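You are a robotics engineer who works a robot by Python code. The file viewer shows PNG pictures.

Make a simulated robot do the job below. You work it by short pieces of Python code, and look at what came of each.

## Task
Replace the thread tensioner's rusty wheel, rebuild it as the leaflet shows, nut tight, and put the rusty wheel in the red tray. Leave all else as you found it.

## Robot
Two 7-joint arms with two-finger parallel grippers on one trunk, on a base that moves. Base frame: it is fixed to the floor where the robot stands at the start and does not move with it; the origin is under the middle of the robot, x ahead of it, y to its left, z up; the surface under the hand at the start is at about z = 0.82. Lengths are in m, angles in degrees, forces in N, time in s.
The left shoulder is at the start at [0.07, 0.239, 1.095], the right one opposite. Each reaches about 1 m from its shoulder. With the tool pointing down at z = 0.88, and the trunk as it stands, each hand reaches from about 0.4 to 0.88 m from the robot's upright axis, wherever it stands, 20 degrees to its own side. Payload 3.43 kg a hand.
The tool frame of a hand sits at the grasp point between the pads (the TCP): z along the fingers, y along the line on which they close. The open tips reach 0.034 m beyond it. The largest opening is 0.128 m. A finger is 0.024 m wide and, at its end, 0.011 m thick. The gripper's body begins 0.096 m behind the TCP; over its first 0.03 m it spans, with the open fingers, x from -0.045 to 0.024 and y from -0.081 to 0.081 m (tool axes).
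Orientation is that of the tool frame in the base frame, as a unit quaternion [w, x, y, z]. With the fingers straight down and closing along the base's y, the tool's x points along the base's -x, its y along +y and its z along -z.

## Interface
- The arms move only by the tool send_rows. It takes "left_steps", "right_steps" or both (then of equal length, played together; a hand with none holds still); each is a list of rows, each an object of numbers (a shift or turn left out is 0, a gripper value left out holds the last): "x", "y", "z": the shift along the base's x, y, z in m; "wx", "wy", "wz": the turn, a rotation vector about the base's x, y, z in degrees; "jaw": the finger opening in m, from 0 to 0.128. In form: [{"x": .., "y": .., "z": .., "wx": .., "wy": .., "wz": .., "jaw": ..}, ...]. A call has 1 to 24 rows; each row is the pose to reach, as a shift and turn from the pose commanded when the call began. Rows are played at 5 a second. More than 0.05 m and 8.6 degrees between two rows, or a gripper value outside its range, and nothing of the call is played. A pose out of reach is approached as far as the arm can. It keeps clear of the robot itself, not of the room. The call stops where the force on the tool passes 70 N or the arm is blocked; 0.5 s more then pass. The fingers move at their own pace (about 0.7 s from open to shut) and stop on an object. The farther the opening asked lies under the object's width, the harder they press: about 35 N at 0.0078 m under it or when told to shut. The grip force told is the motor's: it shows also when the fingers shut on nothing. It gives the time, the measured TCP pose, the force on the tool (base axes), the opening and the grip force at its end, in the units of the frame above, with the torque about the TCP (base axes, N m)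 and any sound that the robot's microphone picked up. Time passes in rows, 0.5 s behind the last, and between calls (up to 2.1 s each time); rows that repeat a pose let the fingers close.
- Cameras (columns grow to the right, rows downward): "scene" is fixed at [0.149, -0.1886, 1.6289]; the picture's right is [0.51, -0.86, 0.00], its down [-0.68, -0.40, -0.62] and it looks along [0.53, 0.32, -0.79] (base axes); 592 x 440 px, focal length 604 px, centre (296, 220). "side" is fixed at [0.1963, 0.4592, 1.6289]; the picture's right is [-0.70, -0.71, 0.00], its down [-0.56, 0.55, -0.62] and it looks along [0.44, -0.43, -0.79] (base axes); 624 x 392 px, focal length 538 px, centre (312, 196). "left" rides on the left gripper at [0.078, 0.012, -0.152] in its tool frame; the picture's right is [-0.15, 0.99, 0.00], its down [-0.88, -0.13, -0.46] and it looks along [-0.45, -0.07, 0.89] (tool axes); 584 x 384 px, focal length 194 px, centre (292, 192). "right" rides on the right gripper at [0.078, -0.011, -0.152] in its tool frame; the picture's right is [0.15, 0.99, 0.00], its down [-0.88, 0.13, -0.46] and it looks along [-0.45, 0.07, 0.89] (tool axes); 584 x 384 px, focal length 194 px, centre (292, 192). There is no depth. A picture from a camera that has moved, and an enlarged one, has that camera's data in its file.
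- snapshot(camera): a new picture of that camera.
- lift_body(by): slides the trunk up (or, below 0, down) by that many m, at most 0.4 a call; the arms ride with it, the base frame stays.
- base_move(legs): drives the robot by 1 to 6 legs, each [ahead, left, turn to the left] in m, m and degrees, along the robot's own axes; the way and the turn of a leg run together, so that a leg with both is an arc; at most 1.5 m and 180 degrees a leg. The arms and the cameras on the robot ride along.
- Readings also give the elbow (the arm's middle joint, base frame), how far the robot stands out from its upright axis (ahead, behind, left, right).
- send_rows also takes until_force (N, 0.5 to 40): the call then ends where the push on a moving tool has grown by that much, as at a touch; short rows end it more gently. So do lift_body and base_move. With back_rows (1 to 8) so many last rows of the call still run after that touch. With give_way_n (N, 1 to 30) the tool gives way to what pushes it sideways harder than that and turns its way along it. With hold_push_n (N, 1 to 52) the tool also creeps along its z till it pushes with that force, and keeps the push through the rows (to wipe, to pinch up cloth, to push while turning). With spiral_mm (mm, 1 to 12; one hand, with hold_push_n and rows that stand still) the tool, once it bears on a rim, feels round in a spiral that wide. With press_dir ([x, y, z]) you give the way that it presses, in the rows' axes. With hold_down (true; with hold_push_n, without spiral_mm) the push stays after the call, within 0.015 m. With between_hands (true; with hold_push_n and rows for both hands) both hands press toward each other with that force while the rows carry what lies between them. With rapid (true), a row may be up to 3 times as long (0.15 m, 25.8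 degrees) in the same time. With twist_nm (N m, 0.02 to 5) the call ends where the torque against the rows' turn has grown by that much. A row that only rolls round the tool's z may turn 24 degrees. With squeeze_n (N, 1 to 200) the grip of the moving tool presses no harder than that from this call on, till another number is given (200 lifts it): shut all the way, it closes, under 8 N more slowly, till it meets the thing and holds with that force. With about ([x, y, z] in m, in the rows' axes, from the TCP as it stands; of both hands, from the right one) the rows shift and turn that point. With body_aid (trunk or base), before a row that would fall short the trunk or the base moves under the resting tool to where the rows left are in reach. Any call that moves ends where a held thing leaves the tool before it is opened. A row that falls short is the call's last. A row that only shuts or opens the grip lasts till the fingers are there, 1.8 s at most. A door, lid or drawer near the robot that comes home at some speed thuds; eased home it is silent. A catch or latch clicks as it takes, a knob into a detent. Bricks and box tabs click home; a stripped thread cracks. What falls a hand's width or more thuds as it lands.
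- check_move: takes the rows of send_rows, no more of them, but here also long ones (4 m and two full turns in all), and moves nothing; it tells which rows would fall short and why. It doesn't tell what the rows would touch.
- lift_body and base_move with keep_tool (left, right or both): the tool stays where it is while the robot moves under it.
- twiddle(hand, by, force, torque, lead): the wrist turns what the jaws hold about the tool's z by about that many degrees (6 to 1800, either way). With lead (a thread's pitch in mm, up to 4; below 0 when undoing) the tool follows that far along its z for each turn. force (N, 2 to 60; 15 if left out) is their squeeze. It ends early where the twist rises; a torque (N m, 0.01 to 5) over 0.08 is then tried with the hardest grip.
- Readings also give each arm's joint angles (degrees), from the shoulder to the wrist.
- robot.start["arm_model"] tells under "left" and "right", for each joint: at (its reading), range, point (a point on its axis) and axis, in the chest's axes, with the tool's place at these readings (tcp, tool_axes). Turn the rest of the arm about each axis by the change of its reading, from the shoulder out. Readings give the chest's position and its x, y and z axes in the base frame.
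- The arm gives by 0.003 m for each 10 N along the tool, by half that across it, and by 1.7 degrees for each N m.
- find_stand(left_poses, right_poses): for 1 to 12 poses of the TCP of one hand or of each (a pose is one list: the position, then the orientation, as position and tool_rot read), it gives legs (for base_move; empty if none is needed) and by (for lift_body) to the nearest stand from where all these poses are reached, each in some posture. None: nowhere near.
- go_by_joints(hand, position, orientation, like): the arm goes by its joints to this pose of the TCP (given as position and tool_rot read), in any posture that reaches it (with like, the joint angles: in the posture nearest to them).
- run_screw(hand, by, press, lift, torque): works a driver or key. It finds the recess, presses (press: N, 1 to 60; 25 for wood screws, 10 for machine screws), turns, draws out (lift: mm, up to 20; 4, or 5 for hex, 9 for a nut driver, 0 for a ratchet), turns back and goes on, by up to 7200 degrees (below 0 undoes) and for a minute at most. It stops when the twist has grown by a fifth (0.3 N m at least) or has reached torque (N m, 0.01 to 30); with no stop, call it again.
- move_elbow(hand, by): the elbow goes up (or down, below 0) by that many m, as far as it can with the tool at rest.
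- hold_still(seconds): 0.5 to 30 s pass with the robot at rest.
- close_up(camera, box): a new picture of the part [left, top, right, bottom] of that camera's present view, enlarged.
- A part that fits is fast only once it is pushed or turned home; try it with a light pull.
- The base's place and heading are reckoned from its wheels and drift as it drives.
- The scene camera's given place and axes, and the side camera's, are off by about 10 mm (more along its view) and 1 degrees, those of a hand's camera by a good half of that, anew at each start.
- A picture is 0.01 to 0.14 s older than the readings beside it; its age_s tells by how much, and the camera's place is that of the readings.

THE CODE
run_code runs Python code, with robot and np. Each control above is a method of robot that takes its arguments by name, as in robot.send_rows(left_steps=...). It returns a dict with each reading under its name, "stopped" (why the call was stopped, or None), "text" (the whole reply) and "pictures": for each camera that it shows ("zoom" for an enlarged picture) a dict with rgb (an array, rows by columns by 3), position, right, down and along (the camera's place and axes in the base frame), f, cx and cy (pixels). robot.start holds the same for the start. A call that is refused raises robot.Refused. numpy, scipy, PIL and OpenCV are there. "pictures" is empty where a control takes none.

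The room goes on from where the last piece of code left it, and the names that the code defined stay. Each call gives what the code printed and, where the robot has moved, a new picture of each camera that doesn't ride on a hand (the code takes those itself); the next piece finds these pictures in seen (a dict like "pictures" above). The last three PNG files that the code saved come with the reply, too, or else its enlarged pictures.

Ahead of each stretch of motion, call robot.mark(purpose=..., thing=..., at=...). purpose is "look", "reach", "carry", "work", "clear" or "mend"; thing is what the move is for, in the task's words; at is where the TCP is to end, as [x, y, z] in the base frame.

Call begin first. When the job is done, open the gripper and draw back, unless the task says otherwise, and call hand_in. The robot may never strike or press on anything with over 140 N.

Request:
begin()

```text
The code runs in /workdir/runs/start0.
t: 0.0
left_position: [0.6601, 0.3218, 1.0247]
left_tool_rot: [-0.002, 0.001, 1.0, 0.0]
left_ft_force: [0.0, -0.5, -0.7]
left_wrist_torque: [0.0, 0.0, 0.02]
left_grip_width: 0.1281
left_finger_force: 0.0
left_joint angles: [91.8, 41.9, -65.8, 84.6, 88.7, -115.3, 42.7]
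left_elbow: [0.4072, 0.5031, 1.1199]
right_position: [0.4929, -0.1748, 1.0524]
right_tool_rot: [-0.001, 0.0, 1.0, 0.0]
right_ft_force: [0.2, -0.1, 0.4]
right_wrist_torque: [-0.01, 0.01, 0.02]
right_grip_width: 0.1278
right_finger_force: 0.1
right_joint angles: [94.6, 36.5, -62.3, 116.4, -72.1, 115.1, -95.2]
right_elbow: [0.4287, -0.469, 1.1382]
trunk travel left (down, up): [-0.575, 0.365]
robot x, y, heading: [0.0008, -0.0033, -0.1]
stands out: [0.718, 0.299, 0.589, 0.552]
chest position: [0.0038, -0.0002, 1.0947]
chest axes: [[1.0, 0.0, -0.0044], [0.0, 1.0, -0.0004], [0.0044, 0.0004, 1.0]]
at 0 s; pictures: scene, side
```

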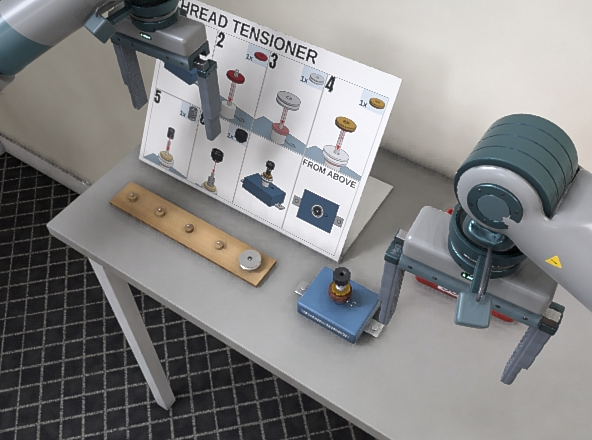

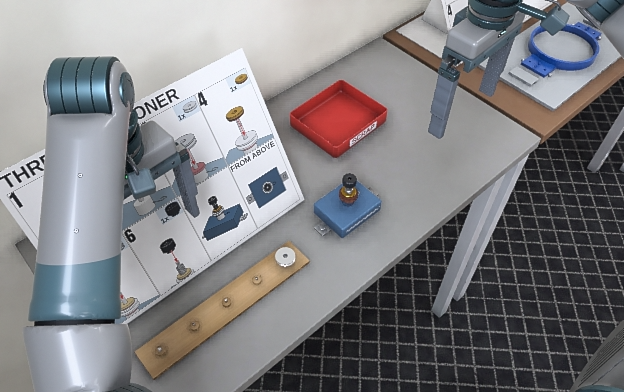

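```python
from PIL import Image
import os
print(robot.start.keys())
print(robot.start['arm_model'])
def save(p,name,scale=1):
    im=Image.fromarray(np.asarray(p['rgb']).astype('uint8'))
    if scale!=1: im=im.resize((int(im.width*scale),int(im.height*scale)),Image.LANCZOS)
    im.save(name); return im
def zoom(cam,box,name):
    r=robot.close_up(camera=cam,box=box)
    p=r['pictures']['zoom']; save(p,name); 
    return p
z1=zoom('scene',[135,0,410,270],'a.png')
z2=zoom('scene',[285,255,395,350],'b.png')
z3=zoom('side',[300,160,400,245],'c.png')
for z in (z1,z2,z3): print({k:(v if k!='rgb' else v.shape) for k,v in z.items()})
```

```text
dict_keys(['stopped', 'text', 't', 'left_position', 'left_tool_rot', 'left_ft_force', 'left_wrist_torque', 'left_grip_width', 'left_finger_force', 'left_joint angles', 'left_elbow', 'right_position', 'right_tool_rot', 'right_ft_force', 'right_wrist_torque', 'right_grip_width', 'right_finger_force', 'right_joint angles', 'right_elbow', 'trunk travel left (down, up)', 'robot x, y, heading', 'stands out', 'chest position', 'chest axes', 'pictures', 'arm_model'])
{'left': {'at': [91.81, 41.85, -65.78, 84.56, 88.74, -115.31, 42.67], 'range': [[-66.0, 170.0], [-23.0, 147.0], [-147.0, 147.0], [2.0, 144.0], [-164.0, 164.0], [-115.0, 115.0], [-172.0, 172.0]], 'point': [[0.0652, 0.1629, 0.0007], [0.0652, 0.239, 0.0007], [0.1609, 0.3248, 0.0042], [0.4034, 0.5027, 0.0264], [0.497, 0.4604, 0.0725], [0.6484, 0.3201, 0.1714], [0.6488, 0.3201, 0.1164]], 'axis': [[0.0, -1.0, -0.0004], [-0.0359, -0.0004, 0.9994], [-0.7444, -0.6672, -0.027], [0.3063, -0.3052, -0.9017], [-0.6613, 0.6131, -0.4322], [-0.6778, -0.7352, -0.0058], [-0.0078, -0.0007, 1.0]], 'slides': [False, False, False, False, False, False, False], 'tcp': [0.6502, 0.3203, -0.0646], 'tool_axes':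 [[-1.0, 0.0001, -0.0078], [0.0, 1.0, 0.0007], [0.0078, 0.0007, -1.0]]}, 'right': {'at': [94.57, 36.46, -62.27, 116.37, -72.07, 115.13, -95.16], 'range': [[-66.0, 170.0], [-23.0, 147.0], [-147.0, 147.0], [2.0, 144.0], [-164.0, 164.0], [-115.0, 115.0], [-172.0, 172.0]], 'point': [[0.0652, -0.1637, 0.0006], [0.0652, -0.2398, 0.0006], [0.1682, -0.3162, 0.0092], [0.4244, -0.4712, 0.046], [0.4633, -0.3811, 0.1011], [0.4813, -0.1748, 0.1985], [0.4817, -0.1747, 0.1435]], 'axis': [[0.0, -1.0, -0.0004], [0.084, 0.0004, -0.9965], [0.8015, -0.5942, 0.0673], [-0.3499, -0.3746, 0.8587], [0.0786, 0.9016, 0.4253], [-0.9959, 0.0904, -0.0078], [0.0078, 0.0001, -1.0]], 'slides': [False, False, False, False, False, False, False], 'tcp': [0.4831, -0.1747, -0.0375], 'tool_axes': [[-1.0, 0.0005, -0.0078], [0.0005, 1.0, 0.0001], [0.0078, 0.0001, -1.0]]}}
{'position': array([ 0.149 , -0.1886,  1.6289]), 'right': array([ 0.511 , -0.8596,  0.    ]), 'down': array([-0.6755, -0.4016, -0.6184]), 'along': array([ 0.5316,  0.316 , -0.7859]), 'f': 985.0, 'cx': 334.3, 'cy': 358.5, 'age_s': 0.105, 'rgb': (440, 592, 3)}
{'position': array([ 0.149 , -0.1886,  1.6289]), 'right': array([ 0.511 , -0.8596,  0.    ]), 'down': array([-0.6755, -0.4016, -0.6184]), 'along': array([ 0.5316,  0.316 , -0.7859]), 'f': 2799.5, 'cx': 92.2, 'cy': -162.1, 'age_s': 0.105, 'rgb': (440, 592, 3)}
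{'position': array([0.1963, 0.4592, 1.6289]), 'right': array([-0.7008, -0.7133,  0.    ]), 'down': array([-0.5603,  0.5505, -0.6189]), 'along': array([ 0.4415, -0.4338, -0.7854]), 'f': 2483.5, 'cx': 136.8, 'cy': 166.0, 'age_s': 0.112, 'rgb': (392, 624, 3)}
at 0 s; pictures: a.png, b.png, c.png
```

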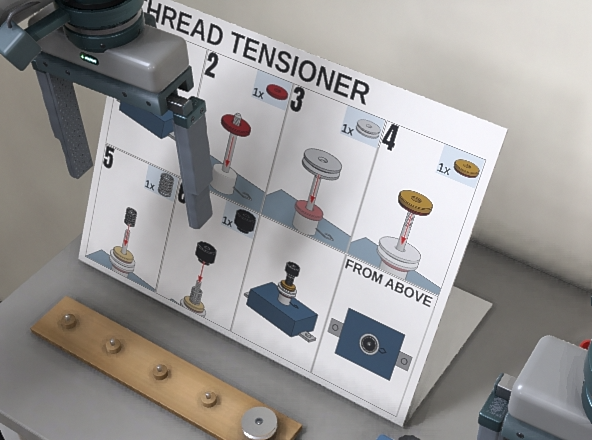

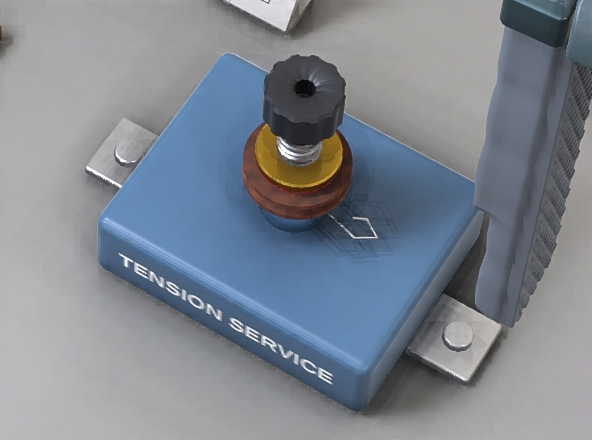

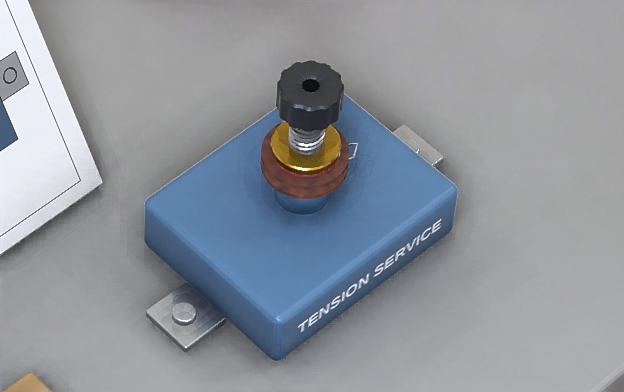

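```python
z1=zoom('scene',[200,30,305,150],'a.png')
z2=zoom('scene',[290,60,400,180],'b.png')
z3=zoom('scene',[135,85,295,225],'c.png')
```

```text
at 0 s; pictures: a.png, b.png, c.png
```

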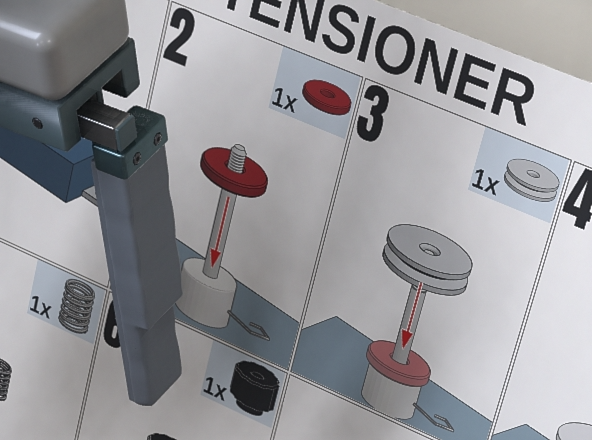

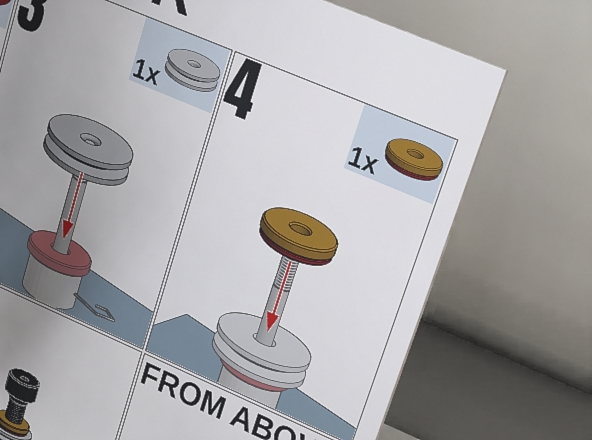

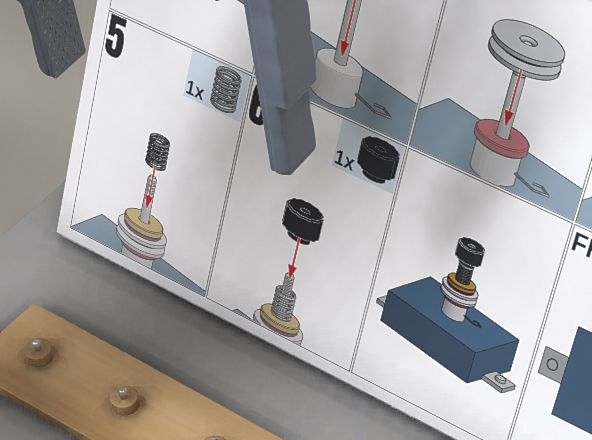

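```python
z1=zoom('scene',[200,225,290,295],'a.png')
z2=zoom('side',[210,230,320,310],'b.png')
z3=zoom('side',[120,290,240,385],'c.png')
```

```text
at 0 s; pictures: a.png, b.png, c.png
```

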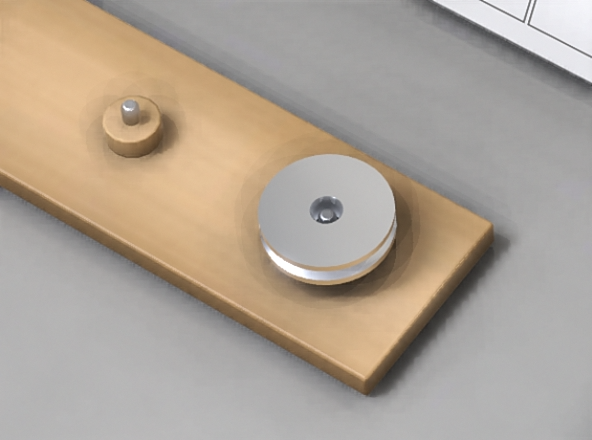

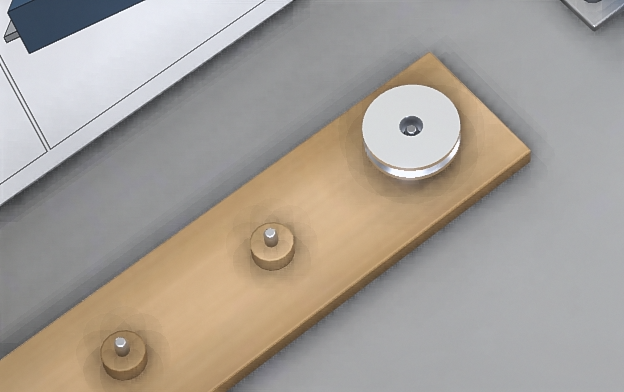

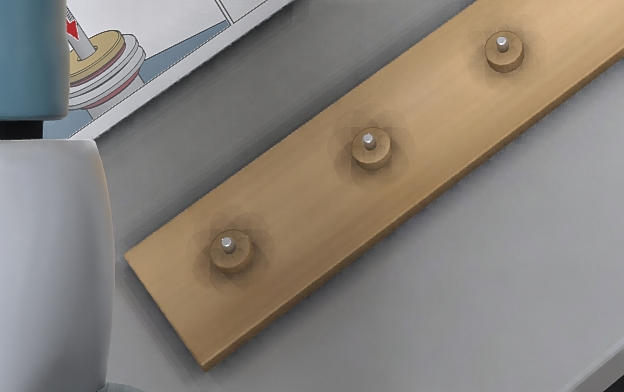

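```python
zs=zoom('scene',[308,260,374,310],'a.png')
zd=zoom('side',[316,166,382,208],'b.png')
z3=zoom('scene',[240,150,300,215],'c.png')
for z in (zs,zd): print({k:(v if k!='rgb' else v.shape) for k,v in z.items()})
```

```text
{'position': array([ 0.149 , -0.1886,  1.6289]), 'right': array([ 0.511 , -0.8596,  0.    ]), 'down': array([-0.6755, -0.4016, -0.6184]), 'along': array([ 0.5316,  0.316 , -0.7859]), 'f': 5319.1, 'cx': -100.0, 'cy': -352.0, 'age_s': 0.105, 'rgb': (440, 592, 3)}
{'position': array([0.1963, 0.4592, 1.6289]), 'right': array([-0.7008, -0.7133,  0.    ]), 'down': array([-0.5603,  0.5505, -0.6189]), 'along': array([ 0.4415, -0.4338, -0.7854]), 'f': 5026.1, 'cx': -33.3, 'cy': 280.0, 'age_s': 0.112, 'rgb': (392, 624, 3)}
at 0 s; pictures: a.png, b.png, c.png
```

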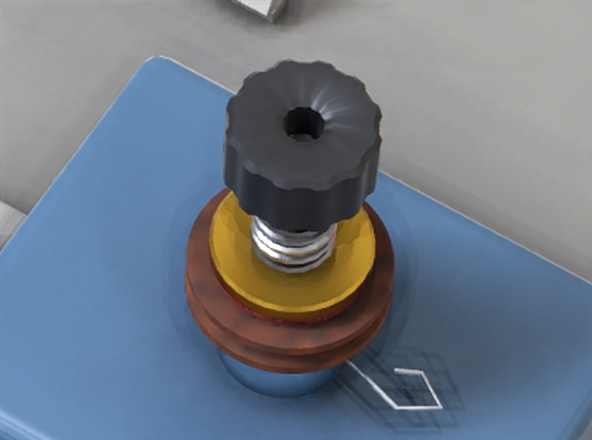

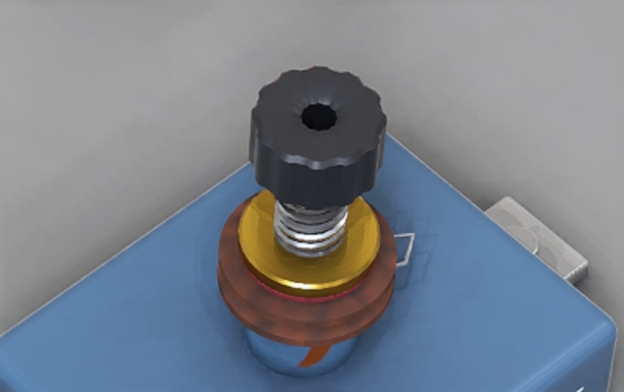

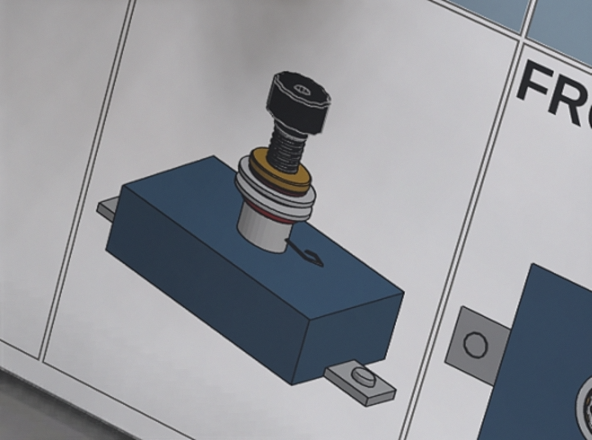

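```python
from scipy.spatial.transform import Rotation as Rot
import cv2
S0=robot.start['pictures']['scene']; D0=robot.start['pictures']['side']
def ray(p,u,v):
    d=np.array(p['along'])+np.array(p['right'])*(u-p['cx'])/p['f']+np.array(p['down'])*(v-p['cy'])/p['f']
    return np.array(p['position'],float),d/np.linalg.norm(d)
def proj(p,X):
    d=np.array(X,float)-p['position']; z=d@p['along']
    return np.array([p['cx']+p['f']*(d@p['right'])/z,p['cy']+p['f']*(d@p['down'])/z]).T
def tri(*rs):
    A=np.zeros((3,3));b=np.zeros(3)
    for o,d in rs:
        M=np.eye(3)-np.outer(d,d);A+=M;b+=M@o
    X=np.linalg.solve(A,b)
    return X,[round(float(np.linalg.norm(np.cross(X-o,d))),4) for o,d in rs]
def onz(r,z):
    o,d=r; return o+d*(z-o[2])/d[2]
np.set_printoptions(precision=4,suppress=True)
print('nut top',tri(ray(zs,304,122),ray(zd,318,116)))
zs2=zoom('scene',[200,225,290,295],'a.png'); zd2=zoom('side',[210,230,320,310],'b.png')
print('wheel top',tri(ray(zs2,326,209),ray(zd2,411,125)))
print('peg1 top',tri(ray(zs2,130,104),ray(zd2,270,232)))
print('board corner',tri(ray(zs2,367,380),ray(zd2,530,151)))
print('board corner',tri(ray(zs2,494,225),ray(zd2,430,53)))
zs3=zoom('scene',[105,175,215,255],'a.png'); zd3=zoom('side',[120,290,240,385],'b.png')
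zd4=zoom('side',[280,70,400,165],'c.png')
```

```text
nut top (array([ 0.579 , -0.0071,  0.9183]), [0.001, 0.001])
wheel top (array([0.5762, 0.1497, 0.8457]), [0.0002, 0.0002])
peg1 top (array([0.5793, 0.2117, 0.8435]), [0.0005, 0.0005])
board corner (array([0.5476, 0.1201, 0.8285]), [0.0001, 0.0001])
board corner (array([0.6024, 0.1174, 0.8291]), [0.0003, 0.0003])
at 0 s; pictures: a.png, b.png, c.png
```

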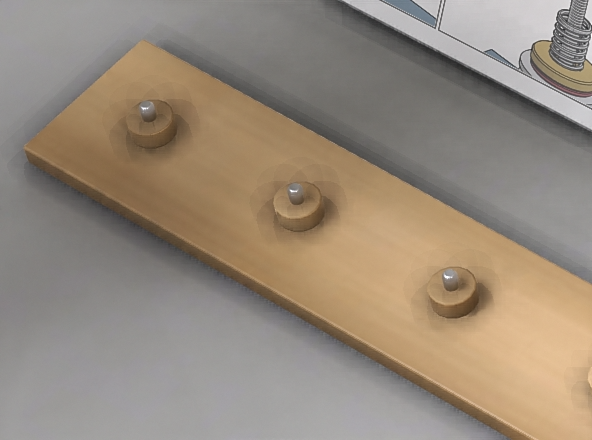

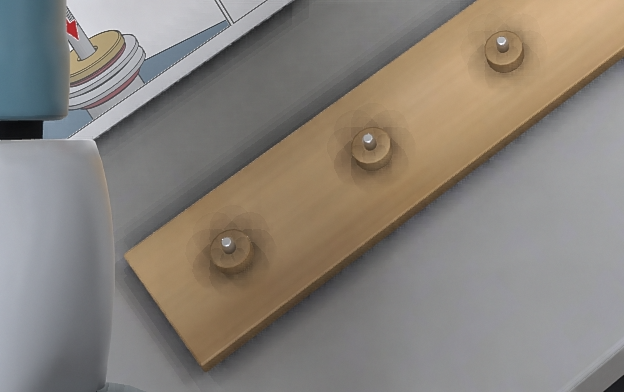

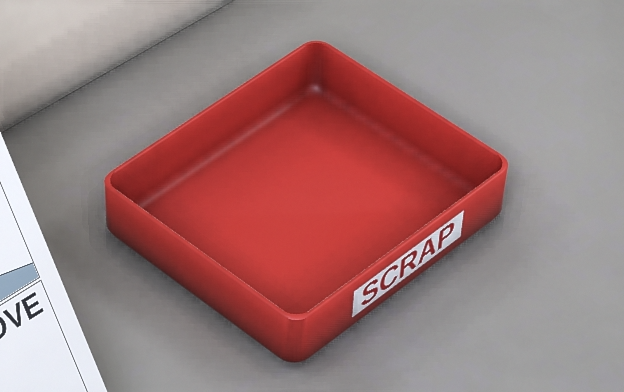

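```python
print('peg2',tri(ray(zs3,449,274),ray(zd3,503,41)))
print('peg3',tri(ray(zs3,294,188),ray(zd3,369,138)))
print('peg4',tri(ray(zs3,146,106),ray(zd3,227,242)))
for uv in [(316,42),(507,162),(295,320),(107,180)]: print('tray',onz(ray(zd4,*uv),0.85))
print('tray floor',onz(ray(zd4,305,205),0.823))
print('leaflet top right',tri(ray(S0,401,79),ray(D0,241,49)))
print('leaflet bot right',tri(ray(S0,338,261),ray(D0,304,200)))
L0=robot.snapshot(camera='left')['pictures']['left']; R0=robot.snapshot(camera='right')['pictures']['right']
save(L0,'a.png',2); save(R0,'b.png',2)
for z in (L0,R0): print({k:(v if k!='rgb' else v.shape) for k,v in z.items()})
```

```text
peg2 (array([0.5815, 0.2737, 0.8438]), [0.0007, 0.0007])
peg3 (array([0.5845, 0.3356, 0.8441]), [0.0013, 0.0013])
peg4 (array([0.5876, 0.3976, 0.8439]), [0.0017, 0.0017])
tray [ 0.8224 -0.246   0.85  ]
tray [ 0.6891 -0.2475  0.85  ]
tray [ 0.6882 -0.0904  0.85  ]
tray [ 0.8226 -0.0925  0.85  ]
tray floor [ 0.7585 -0.1722  0.823 ]
leaflet top right (array([0.7995, 0.0296, 1.09  ]), [0.0018, 0.0018])
leaflet bot right (array([0.6525, 0.0332, 0.8268]), [0.0014, 0.0014])
{'position': array([0.5818, 0.3332, 1.1749]), 'right': array([ 0.1459,  0.9893, -0.0015]), 'down': array([ 0.8806, -0.1292,  0.4558]), 'along': array([ 0.4508, -0.0678, -0.8901]), 'f': 193.9, 'cx': 292.0, 'cy': 192.0, 'age_s': 0.113, 'rgb': (384, 584, 3)}
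{'position': array([ 0.4145, -0.1854,  1.2046]), 'right': array([-0.1445,  0.9895, -0.0004]), 'down': array([0.8818, 0.129 , 0.4536]), 'along': array([ 0.4489,  0.0651, -0.8912]), 'f': 193.9, 'cx': 292.0, 'cy': 192.0, 'age_s': 0.09, 'rgb': (384, 584, 3)}
at 0 s; pictures: a.png, b.png
```

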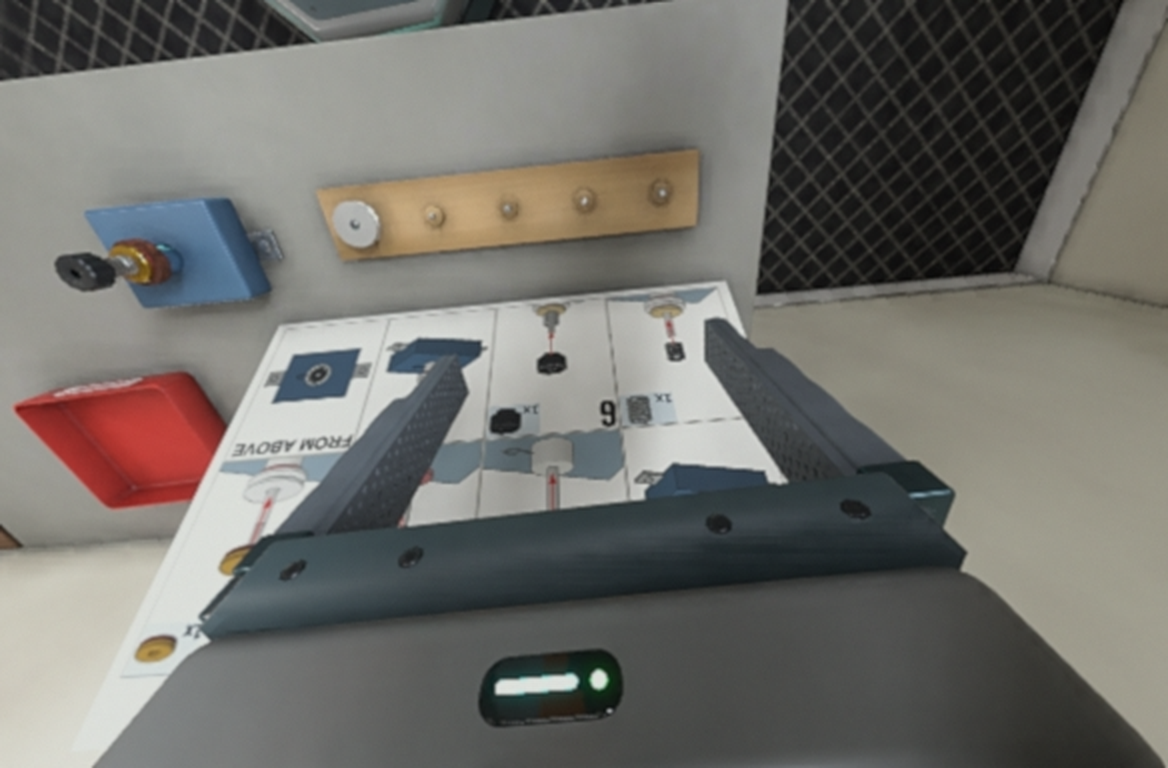

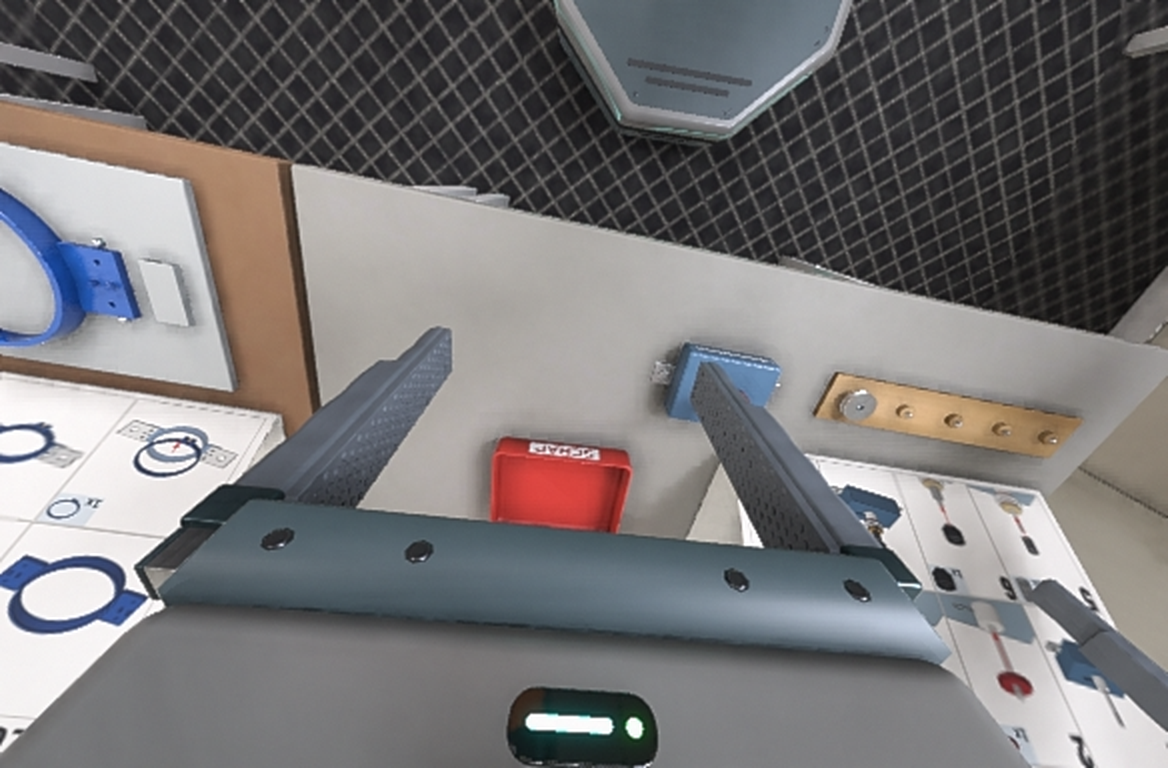

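```python
zl=zoom('left',[20,100,120,166],'a.png')
zr=zoom('right',[490,280,584,384],'b.png')
zl2=zoom('left',[150,80,250,146],'c.png')
print({k:(v if k!='rgb' else v.shape) for k,v in zl.items()})
```

```text
{'position': array([0.5818, 0.3332, 1.1749]), 'right': array([ 0.1459,  0.9893, -0.0015]), 'down': array([ 0.8806, -0.1292,  0.4558]), 'along': array([ 0.4508, -0.0678, -0.8901]), 'f': 1127.9, 'cx': 1583.6, 'cy': 535.3, 'age_s': 0.113, 'rgb': (384, 584, 3)}
at 0 s; pictures: a.png, b.png, c.png
```

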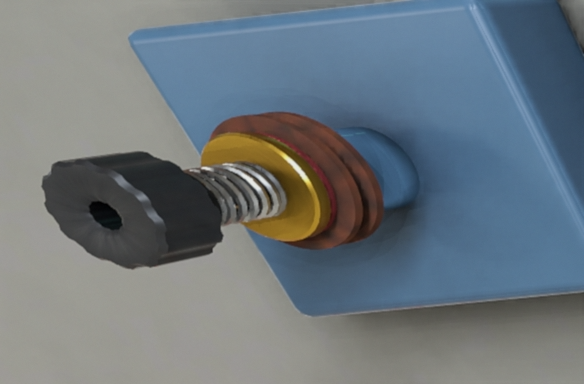

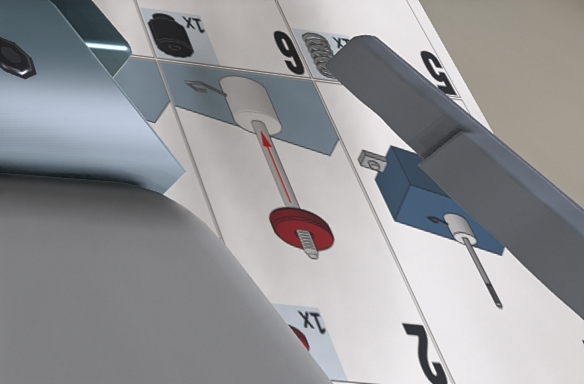

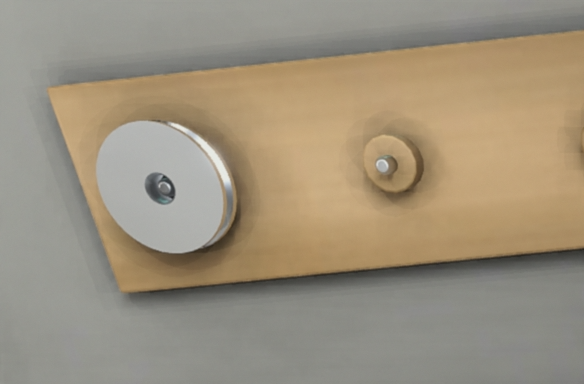

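```python
from PIL import ImageDraw
def Rq(q): return Rot.from_quat([q[1],q[2],q[3],q[0]]).as_matrix()
def tip_pts(st,hand):
    P=np.array(st[hand+'_position']);R=Rq(st[hand+'_tool_rot']);w=st[hand+'_grip_width']
    out={}
    for s in (1,-1):
        out[s]=[P+R@np.array([x,s*(w/2+t),0.034]) for x,t in ((-.012,0),(.012,0),(.012,.011),(-.012,.011))]
    return out
def overlay(p,polys,name,scale=2,col=(0,255,0)):
    im=Image.fromarray(np.asarray(p['rgb']).astype('uint8')); im=im.resize((im.width*scale,im.height*scale),Image.LANCZOS)
    d=ImageDraw.Draw(im)
    for poly in polys:
        q=[tuple(proj(p,X)*scale) for X in poly]
        d.line(q+[q[0]],fill=col,width=1)
    im.save(name)
st=robot.start
tl=tip_pts(st,'left');tr=tip_pts(st,'right')
allp=[tl[1],tl[-1],tr[1],tr[-1]]
a=zoom('scene',[110,70,240,166],'x.png'); overlay(a,allp,'a.png')
b=zoom('side',[410,60,530,145],'x.png'); overlay(b,allp,'b.png')
c=zoom('scene',[370,280,540,400],'x.png'); overlay(c,allp,'c.png')
os.remove('x.png')
```

```text
at 0 s; pictures: a.png, b.png, c.png
```

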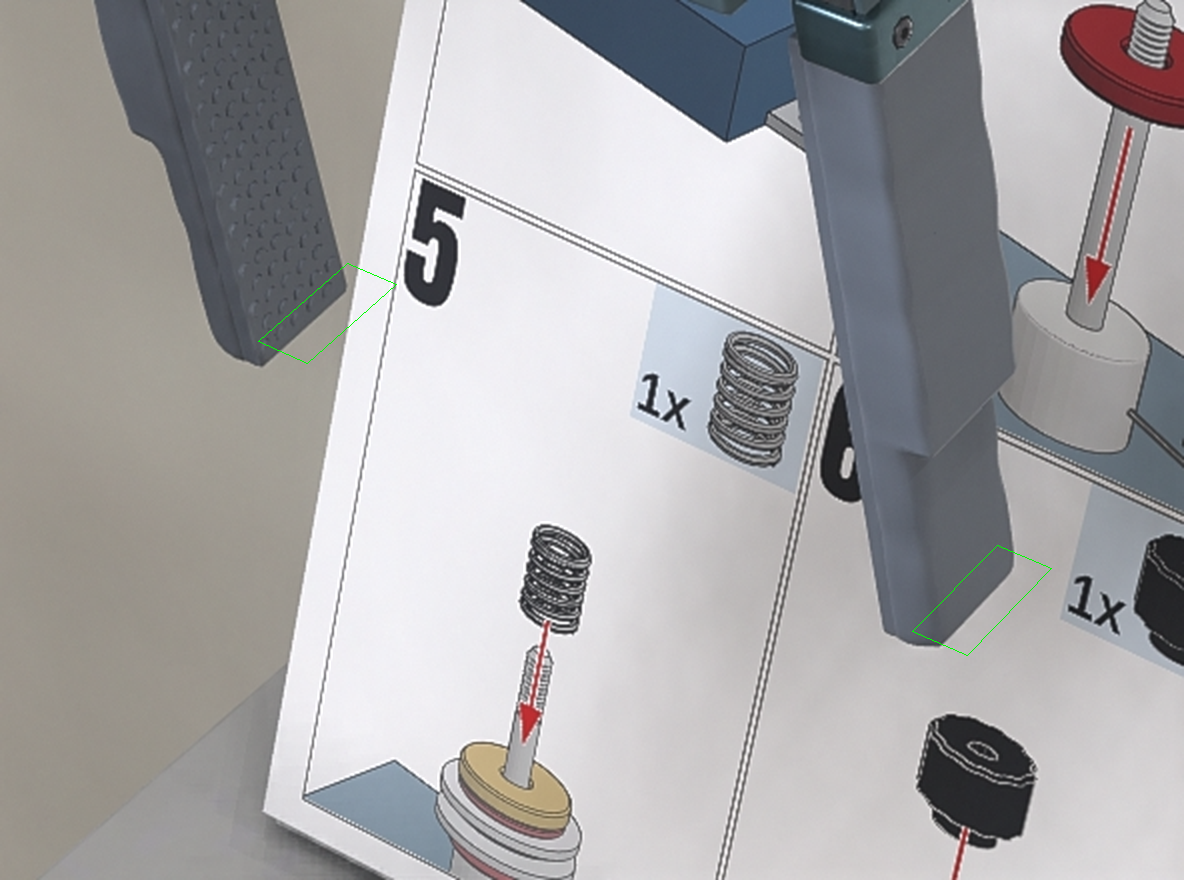

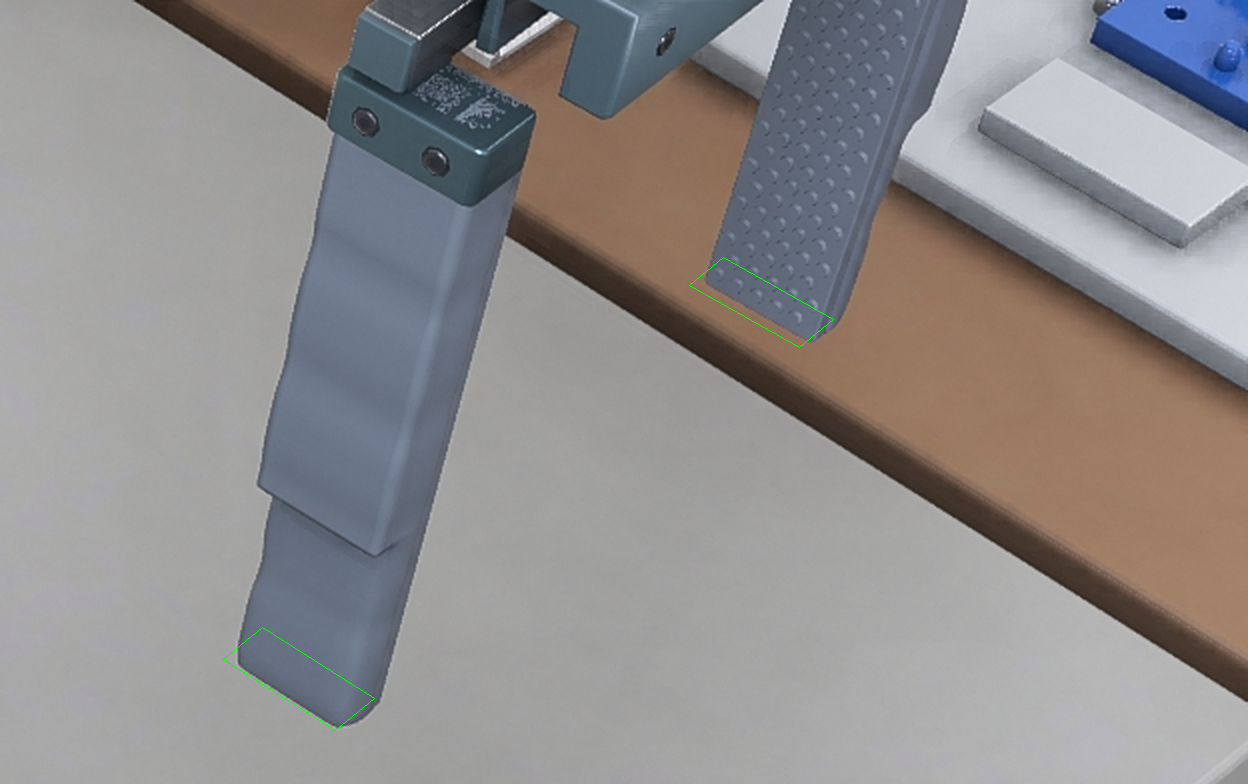

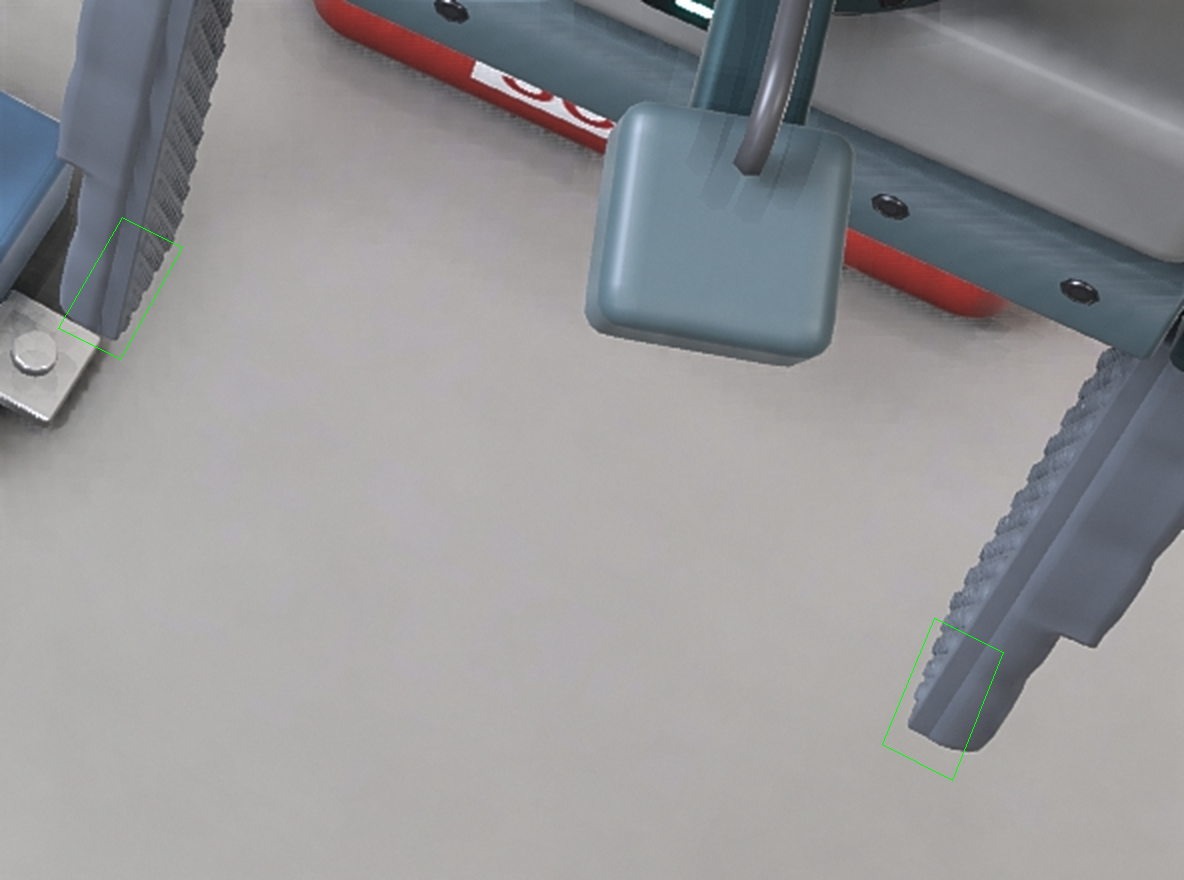

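```python
ca,cb,cc=a,b,c
l1=zoom('left',[195,150,275,203],'x.png'); overlay(l1,allp,'a.png')
l2=zoom('left',[325,140,405,193],'x.png'); overlay(l2,allp,'b.png')
r1=zoom('right',[190,145,390,230],'x.png'); overlay(r1,allp,'c.png')
os.remove('x.png')
```

```text
at 0 s; pictures: a.png, b.png, c.png
```

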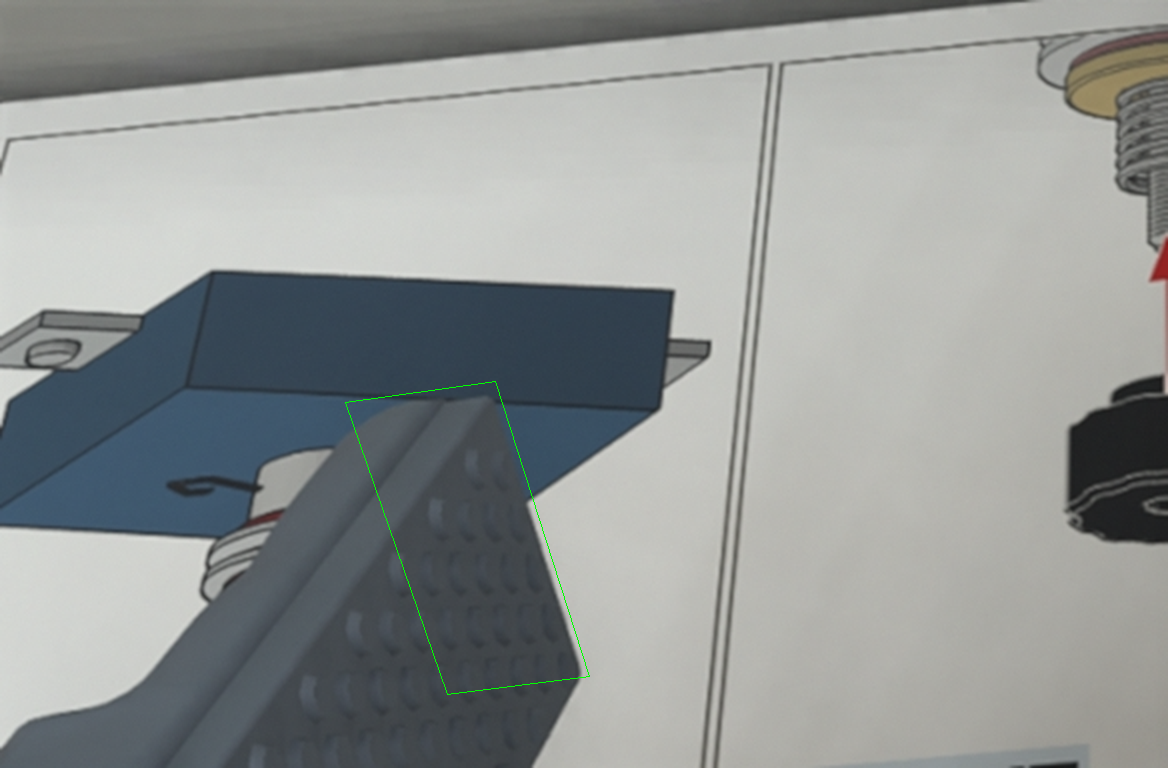

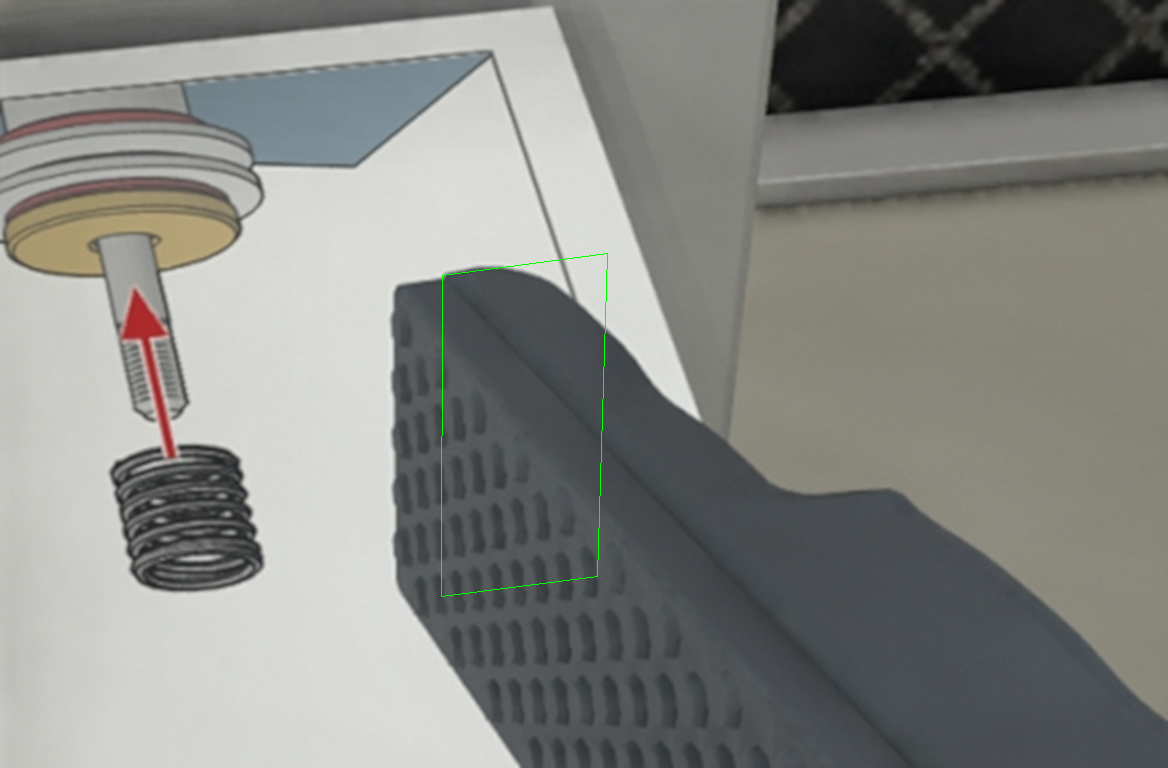

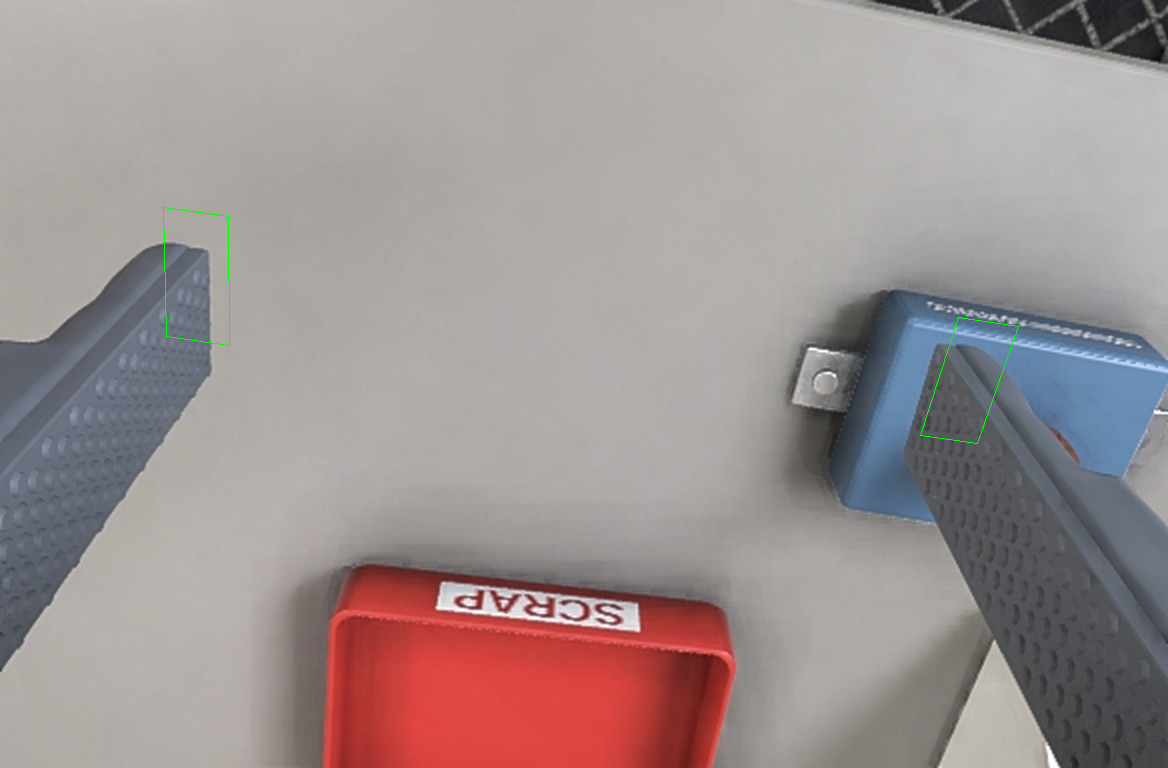

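```python
zr2=zoom('right',[400,170,550,240],'a.png')
zl3=zoom('left',[230,65,360,135],'b.png')
zl4=zoom('left',[30,85,160,170],'c.png')
zs1=robot.close_up(camera='scene',box=[285,255,395,350])['pictures']['zoom']
zd1=robot.close_up(camera='side',box=[300,160,400,245])['pictures']['zoom']
```

```text
at 0 s; pictures: a.png, b.png, c.png
```

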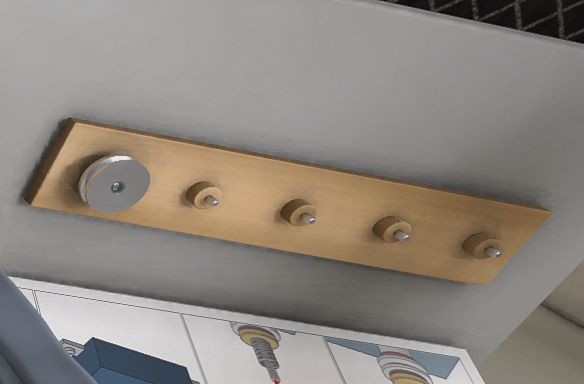

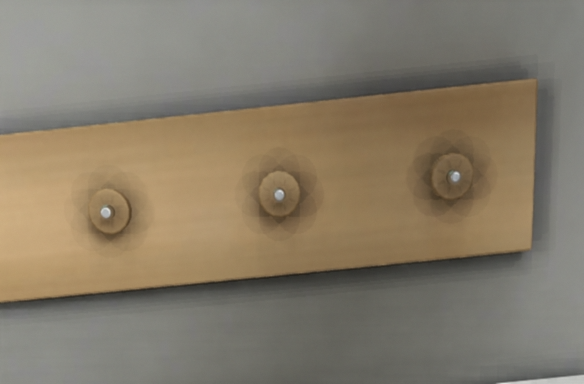

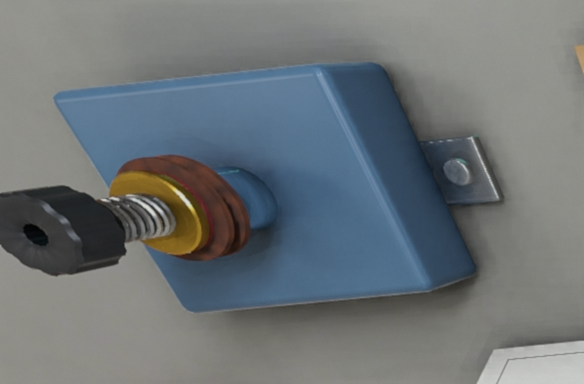

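```python
from scipy.optimize import least_squares
OBS=[]  # cam, pic, u, v, point(name or ('tip',state,hand,s,sx)), sigma px
def ob(cam,p,u,v,pt,sig=1.5): OBS.append((cam,{k:p[k] for k in p if k!='rgb'},u,v,pt,sig))
def tipk(st,hand,s,sx): return ('tip',np.array(st[hand+'_position']),Rq(st[hand+'_tool_rot']),st[hand+'_grip_width'],s,sx)
st=robot.start
ob('scene',ca,262/2,366/2,tipk(st,'left',1,1),2);ob('scene',ca,347/2,290/2,tipk(st,'left',1,-1),2);ob('scene',ca,885/2,633/2,tipk(st,'left',-1,1),2)
ob('side',cb,705/2,280/2,tipk(st,'right',-1,-1),2);ob('side',cb,815/2,344/2,tipk(st,'right',-1,1),2);ob('side',cb,379/2,703/2,tipk(st,'right',1,1),2.5)
ob('scene',cc,118/2,341/2,tipk(st,'right',1,1),2);ob('scene',cc,907/2,727/2,tipk(st,'right',-1,1),2)
ob('left',l1,491/2,395/2,tipk(st,'left',-1,1),2);ob('left',l1,581/2,677/2,tipk(st,'left',-1,-1),2)
ob('left',l2,396/2,286/2,tipk(st,'left',1,1),2);ob('left',l2,397/2,583/2,tipk(st,'left',1,-1),2)
ob('right',r1,208/2,250/2,tipk(st,'right',-1,1),1);ob('right',r1,211/2,371/2,tipk(st,'right',-1,-1),1)
ob('right',r1,936/2,344/2,tipk(st,'right',1,1),1);ob('right',r1,904/2,453/2,tipk(st,'right',1,-1),1)
ob('scene',zs,304,122,'nut',2);ob('side',zd,318,116,'nut',2);ob('left',zl,104,214,'nut')
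ob('scene',zs2,326,209,'new');ob('side',zd2,411,125,'new');ob('left',zl2,160,188,'new');ob('right',zr2,118,187,'new')
ob('scene',zs2,130,104,'p1');ob('side',zd2,270,232,'p1');ob('left',zl2,382,165,'p1');ob('right',zr2,215,202,'p1')
ob('scene',zs3,449,274,'p2');ob('side',zd3,503,41,'p2');ob('left',zl3,105,212,'p2');ob('right',zr2,312,220,'p2')
ob('scene',zs3,294,188,'p3');ob('side',zd3,369,138,'p3');ob('left',zl3,279,195,'p3');ob('right',zr2,406,237,'p3')
ob('scene',zs3,146,106,'p4');ob('side',zd3,227,242,'p4');ob('left',zl3,455,176,'p4');ob('right',zr2,497,254,'p4')
ob('scene',zs1,127,151,'boltL');ob('side',zd1,183,311,'boltL');ob('left',zl4,455,171,'boltL')
ob('scene',zs1,458,333,'boltR');ob('right',r1,825/2,382/2,'boltR',1)
CAMS=['scene','side','left','right']
CORR={c:np.zeros(6) for c in CAMS}
def fix(cam,p,c=None):
    c=CORR[cam] if c is None else c
    M=np.array([p['right'],p['down'],p['along']]).T
    U,_,Vt=np.linalg.svd(M);M=U@Vt
    M2=M@Rot.from_rotvec(c[3:]).as_matrix()
    q=dict(p);q['position']=np.array(p['position'])+M@c[:3];q['right'],q['down'],q['along']=M2.T
    return q
PT={}
def solve(verbose=True):
    global HW,TZ,WO
    names=sorted({o[4] for o in OBS if isinstance(o[4],str)})
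    x0=[CORR[c] for c in CAMS]+[np.array([0.0115,0.034,0.0])]
    for n in names:
        rs=[ray(fix(o[0],o[1]),o[2],o[3]) for o in OBS if isinstance(o[4],str) and o[4]==n]
        x0.append(tri(*rs)[0])
    x0=np.concatenate(x0)
    def res(x):
        r=[]
        hw,tz,wo=x[24:27]
        for cam,p,u,v,pt,sig in OBS:
            i=CAMS.index(cam)
            if isinstance(pt,str): j=names.index(pt);X=x[27+3*j:30+3*j]
            elif pt[0]=='tip': _,P,R,w,s,sx=pt;X=P+R@np.array([sx*hw,s*(w/2+wo),tz])
            else: X=pt[1]
            r+=list((proj(fix(cam,p,x[6*i:6*i+6]),X)-[u,v])/sig)
        for i,c in enumerate(CAMS):
            k=1 if i<2 else 0.6
            r+=list(x[6*i:6*i+3]/(np.array([.006,.006,.012])*k))+list(x[6*i+3:6*i+6]/(np.radians(0.7)*k))
        r+=[(hw-0.0118)/0.0005,(tz-0.034)/0.0005,wo/0.0005]
        return np.array(r)
    s=least_squares(res,x0,x_scale=0.001)
    x=s.x;cov=np.linalg.inv(s.jac.T@s.jac);sd=np.sqrt(np.diag(cov))
    for i,c in enumerate(CAMS): CORR[c]=x[6*i:6*i+6]
    HW,TZ,WO=x[24:27]
    for j,n in enumerate(names): PT[n]=x[27+3*j:30+3*j]
    if verbose:
        for c in CAMS: print(c,CORR[c][:3],np.degrees(CORR[c][3:]))
        print('finger',x[24:27])
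        for j,n in enumerate(names): print(n,PT[n],sd[27+3*j:30+3*j])
        r=s.fun[:2*len(OBS)].reshape(-1,2); print('rms',np.sqrt((r**2).mean()))
        for o,e in zip(OBS,r):
            if np.abs(e).max()>1.8: print(' out',o[0],o[4] if isinstance(o[4],str) else 'tip',o[2],o[3],e)
solve()
```

```text
scene [-0.0006  0.004   0.0069] [0.1883 0.2271 0.7817]
side [-0.0016 -0.0046  0.003 ] [-0.24    0.0206  0.095 ]
left [ 0.0004  0.0006 -0.0069] [0.0573 0.3329 0.3027]
right [ 0.0022 -0.0048 -0.0034] [-0.1381  0.319   0.5254]
finger [0.0116 0.034  0.0009]
boltL [0.5839 0.0543 0.8263] [0.0008 0.0005 0.0012]
boltR [ 0.5785 -0.0699  0.8232] [0.0031 0.0014 0.0059]
new [0.5797 0.1487 0.8427] [0.0007 0.0004 0.001 ]
nut [ 0.5809 -0.0081  0.9152] [0.0006 0.0004 0.001 ]
p1 [0.5832 0.2107 0.8406] [0.0007 0.0004 0.001 ]
p2 [0.5864 0.2726 0.8407] [0.0007 0.0005 0.0012]
p3 [0.5902 0.3347 0.8408] [0.0007 0.0006 0.0013]
p4 [0.5936 0.3967 0.8407] [0.0008 0.0007 0.0014]
rms 0.3318631168566761
at 0 s; pictures: none, as the robot has not moved
```

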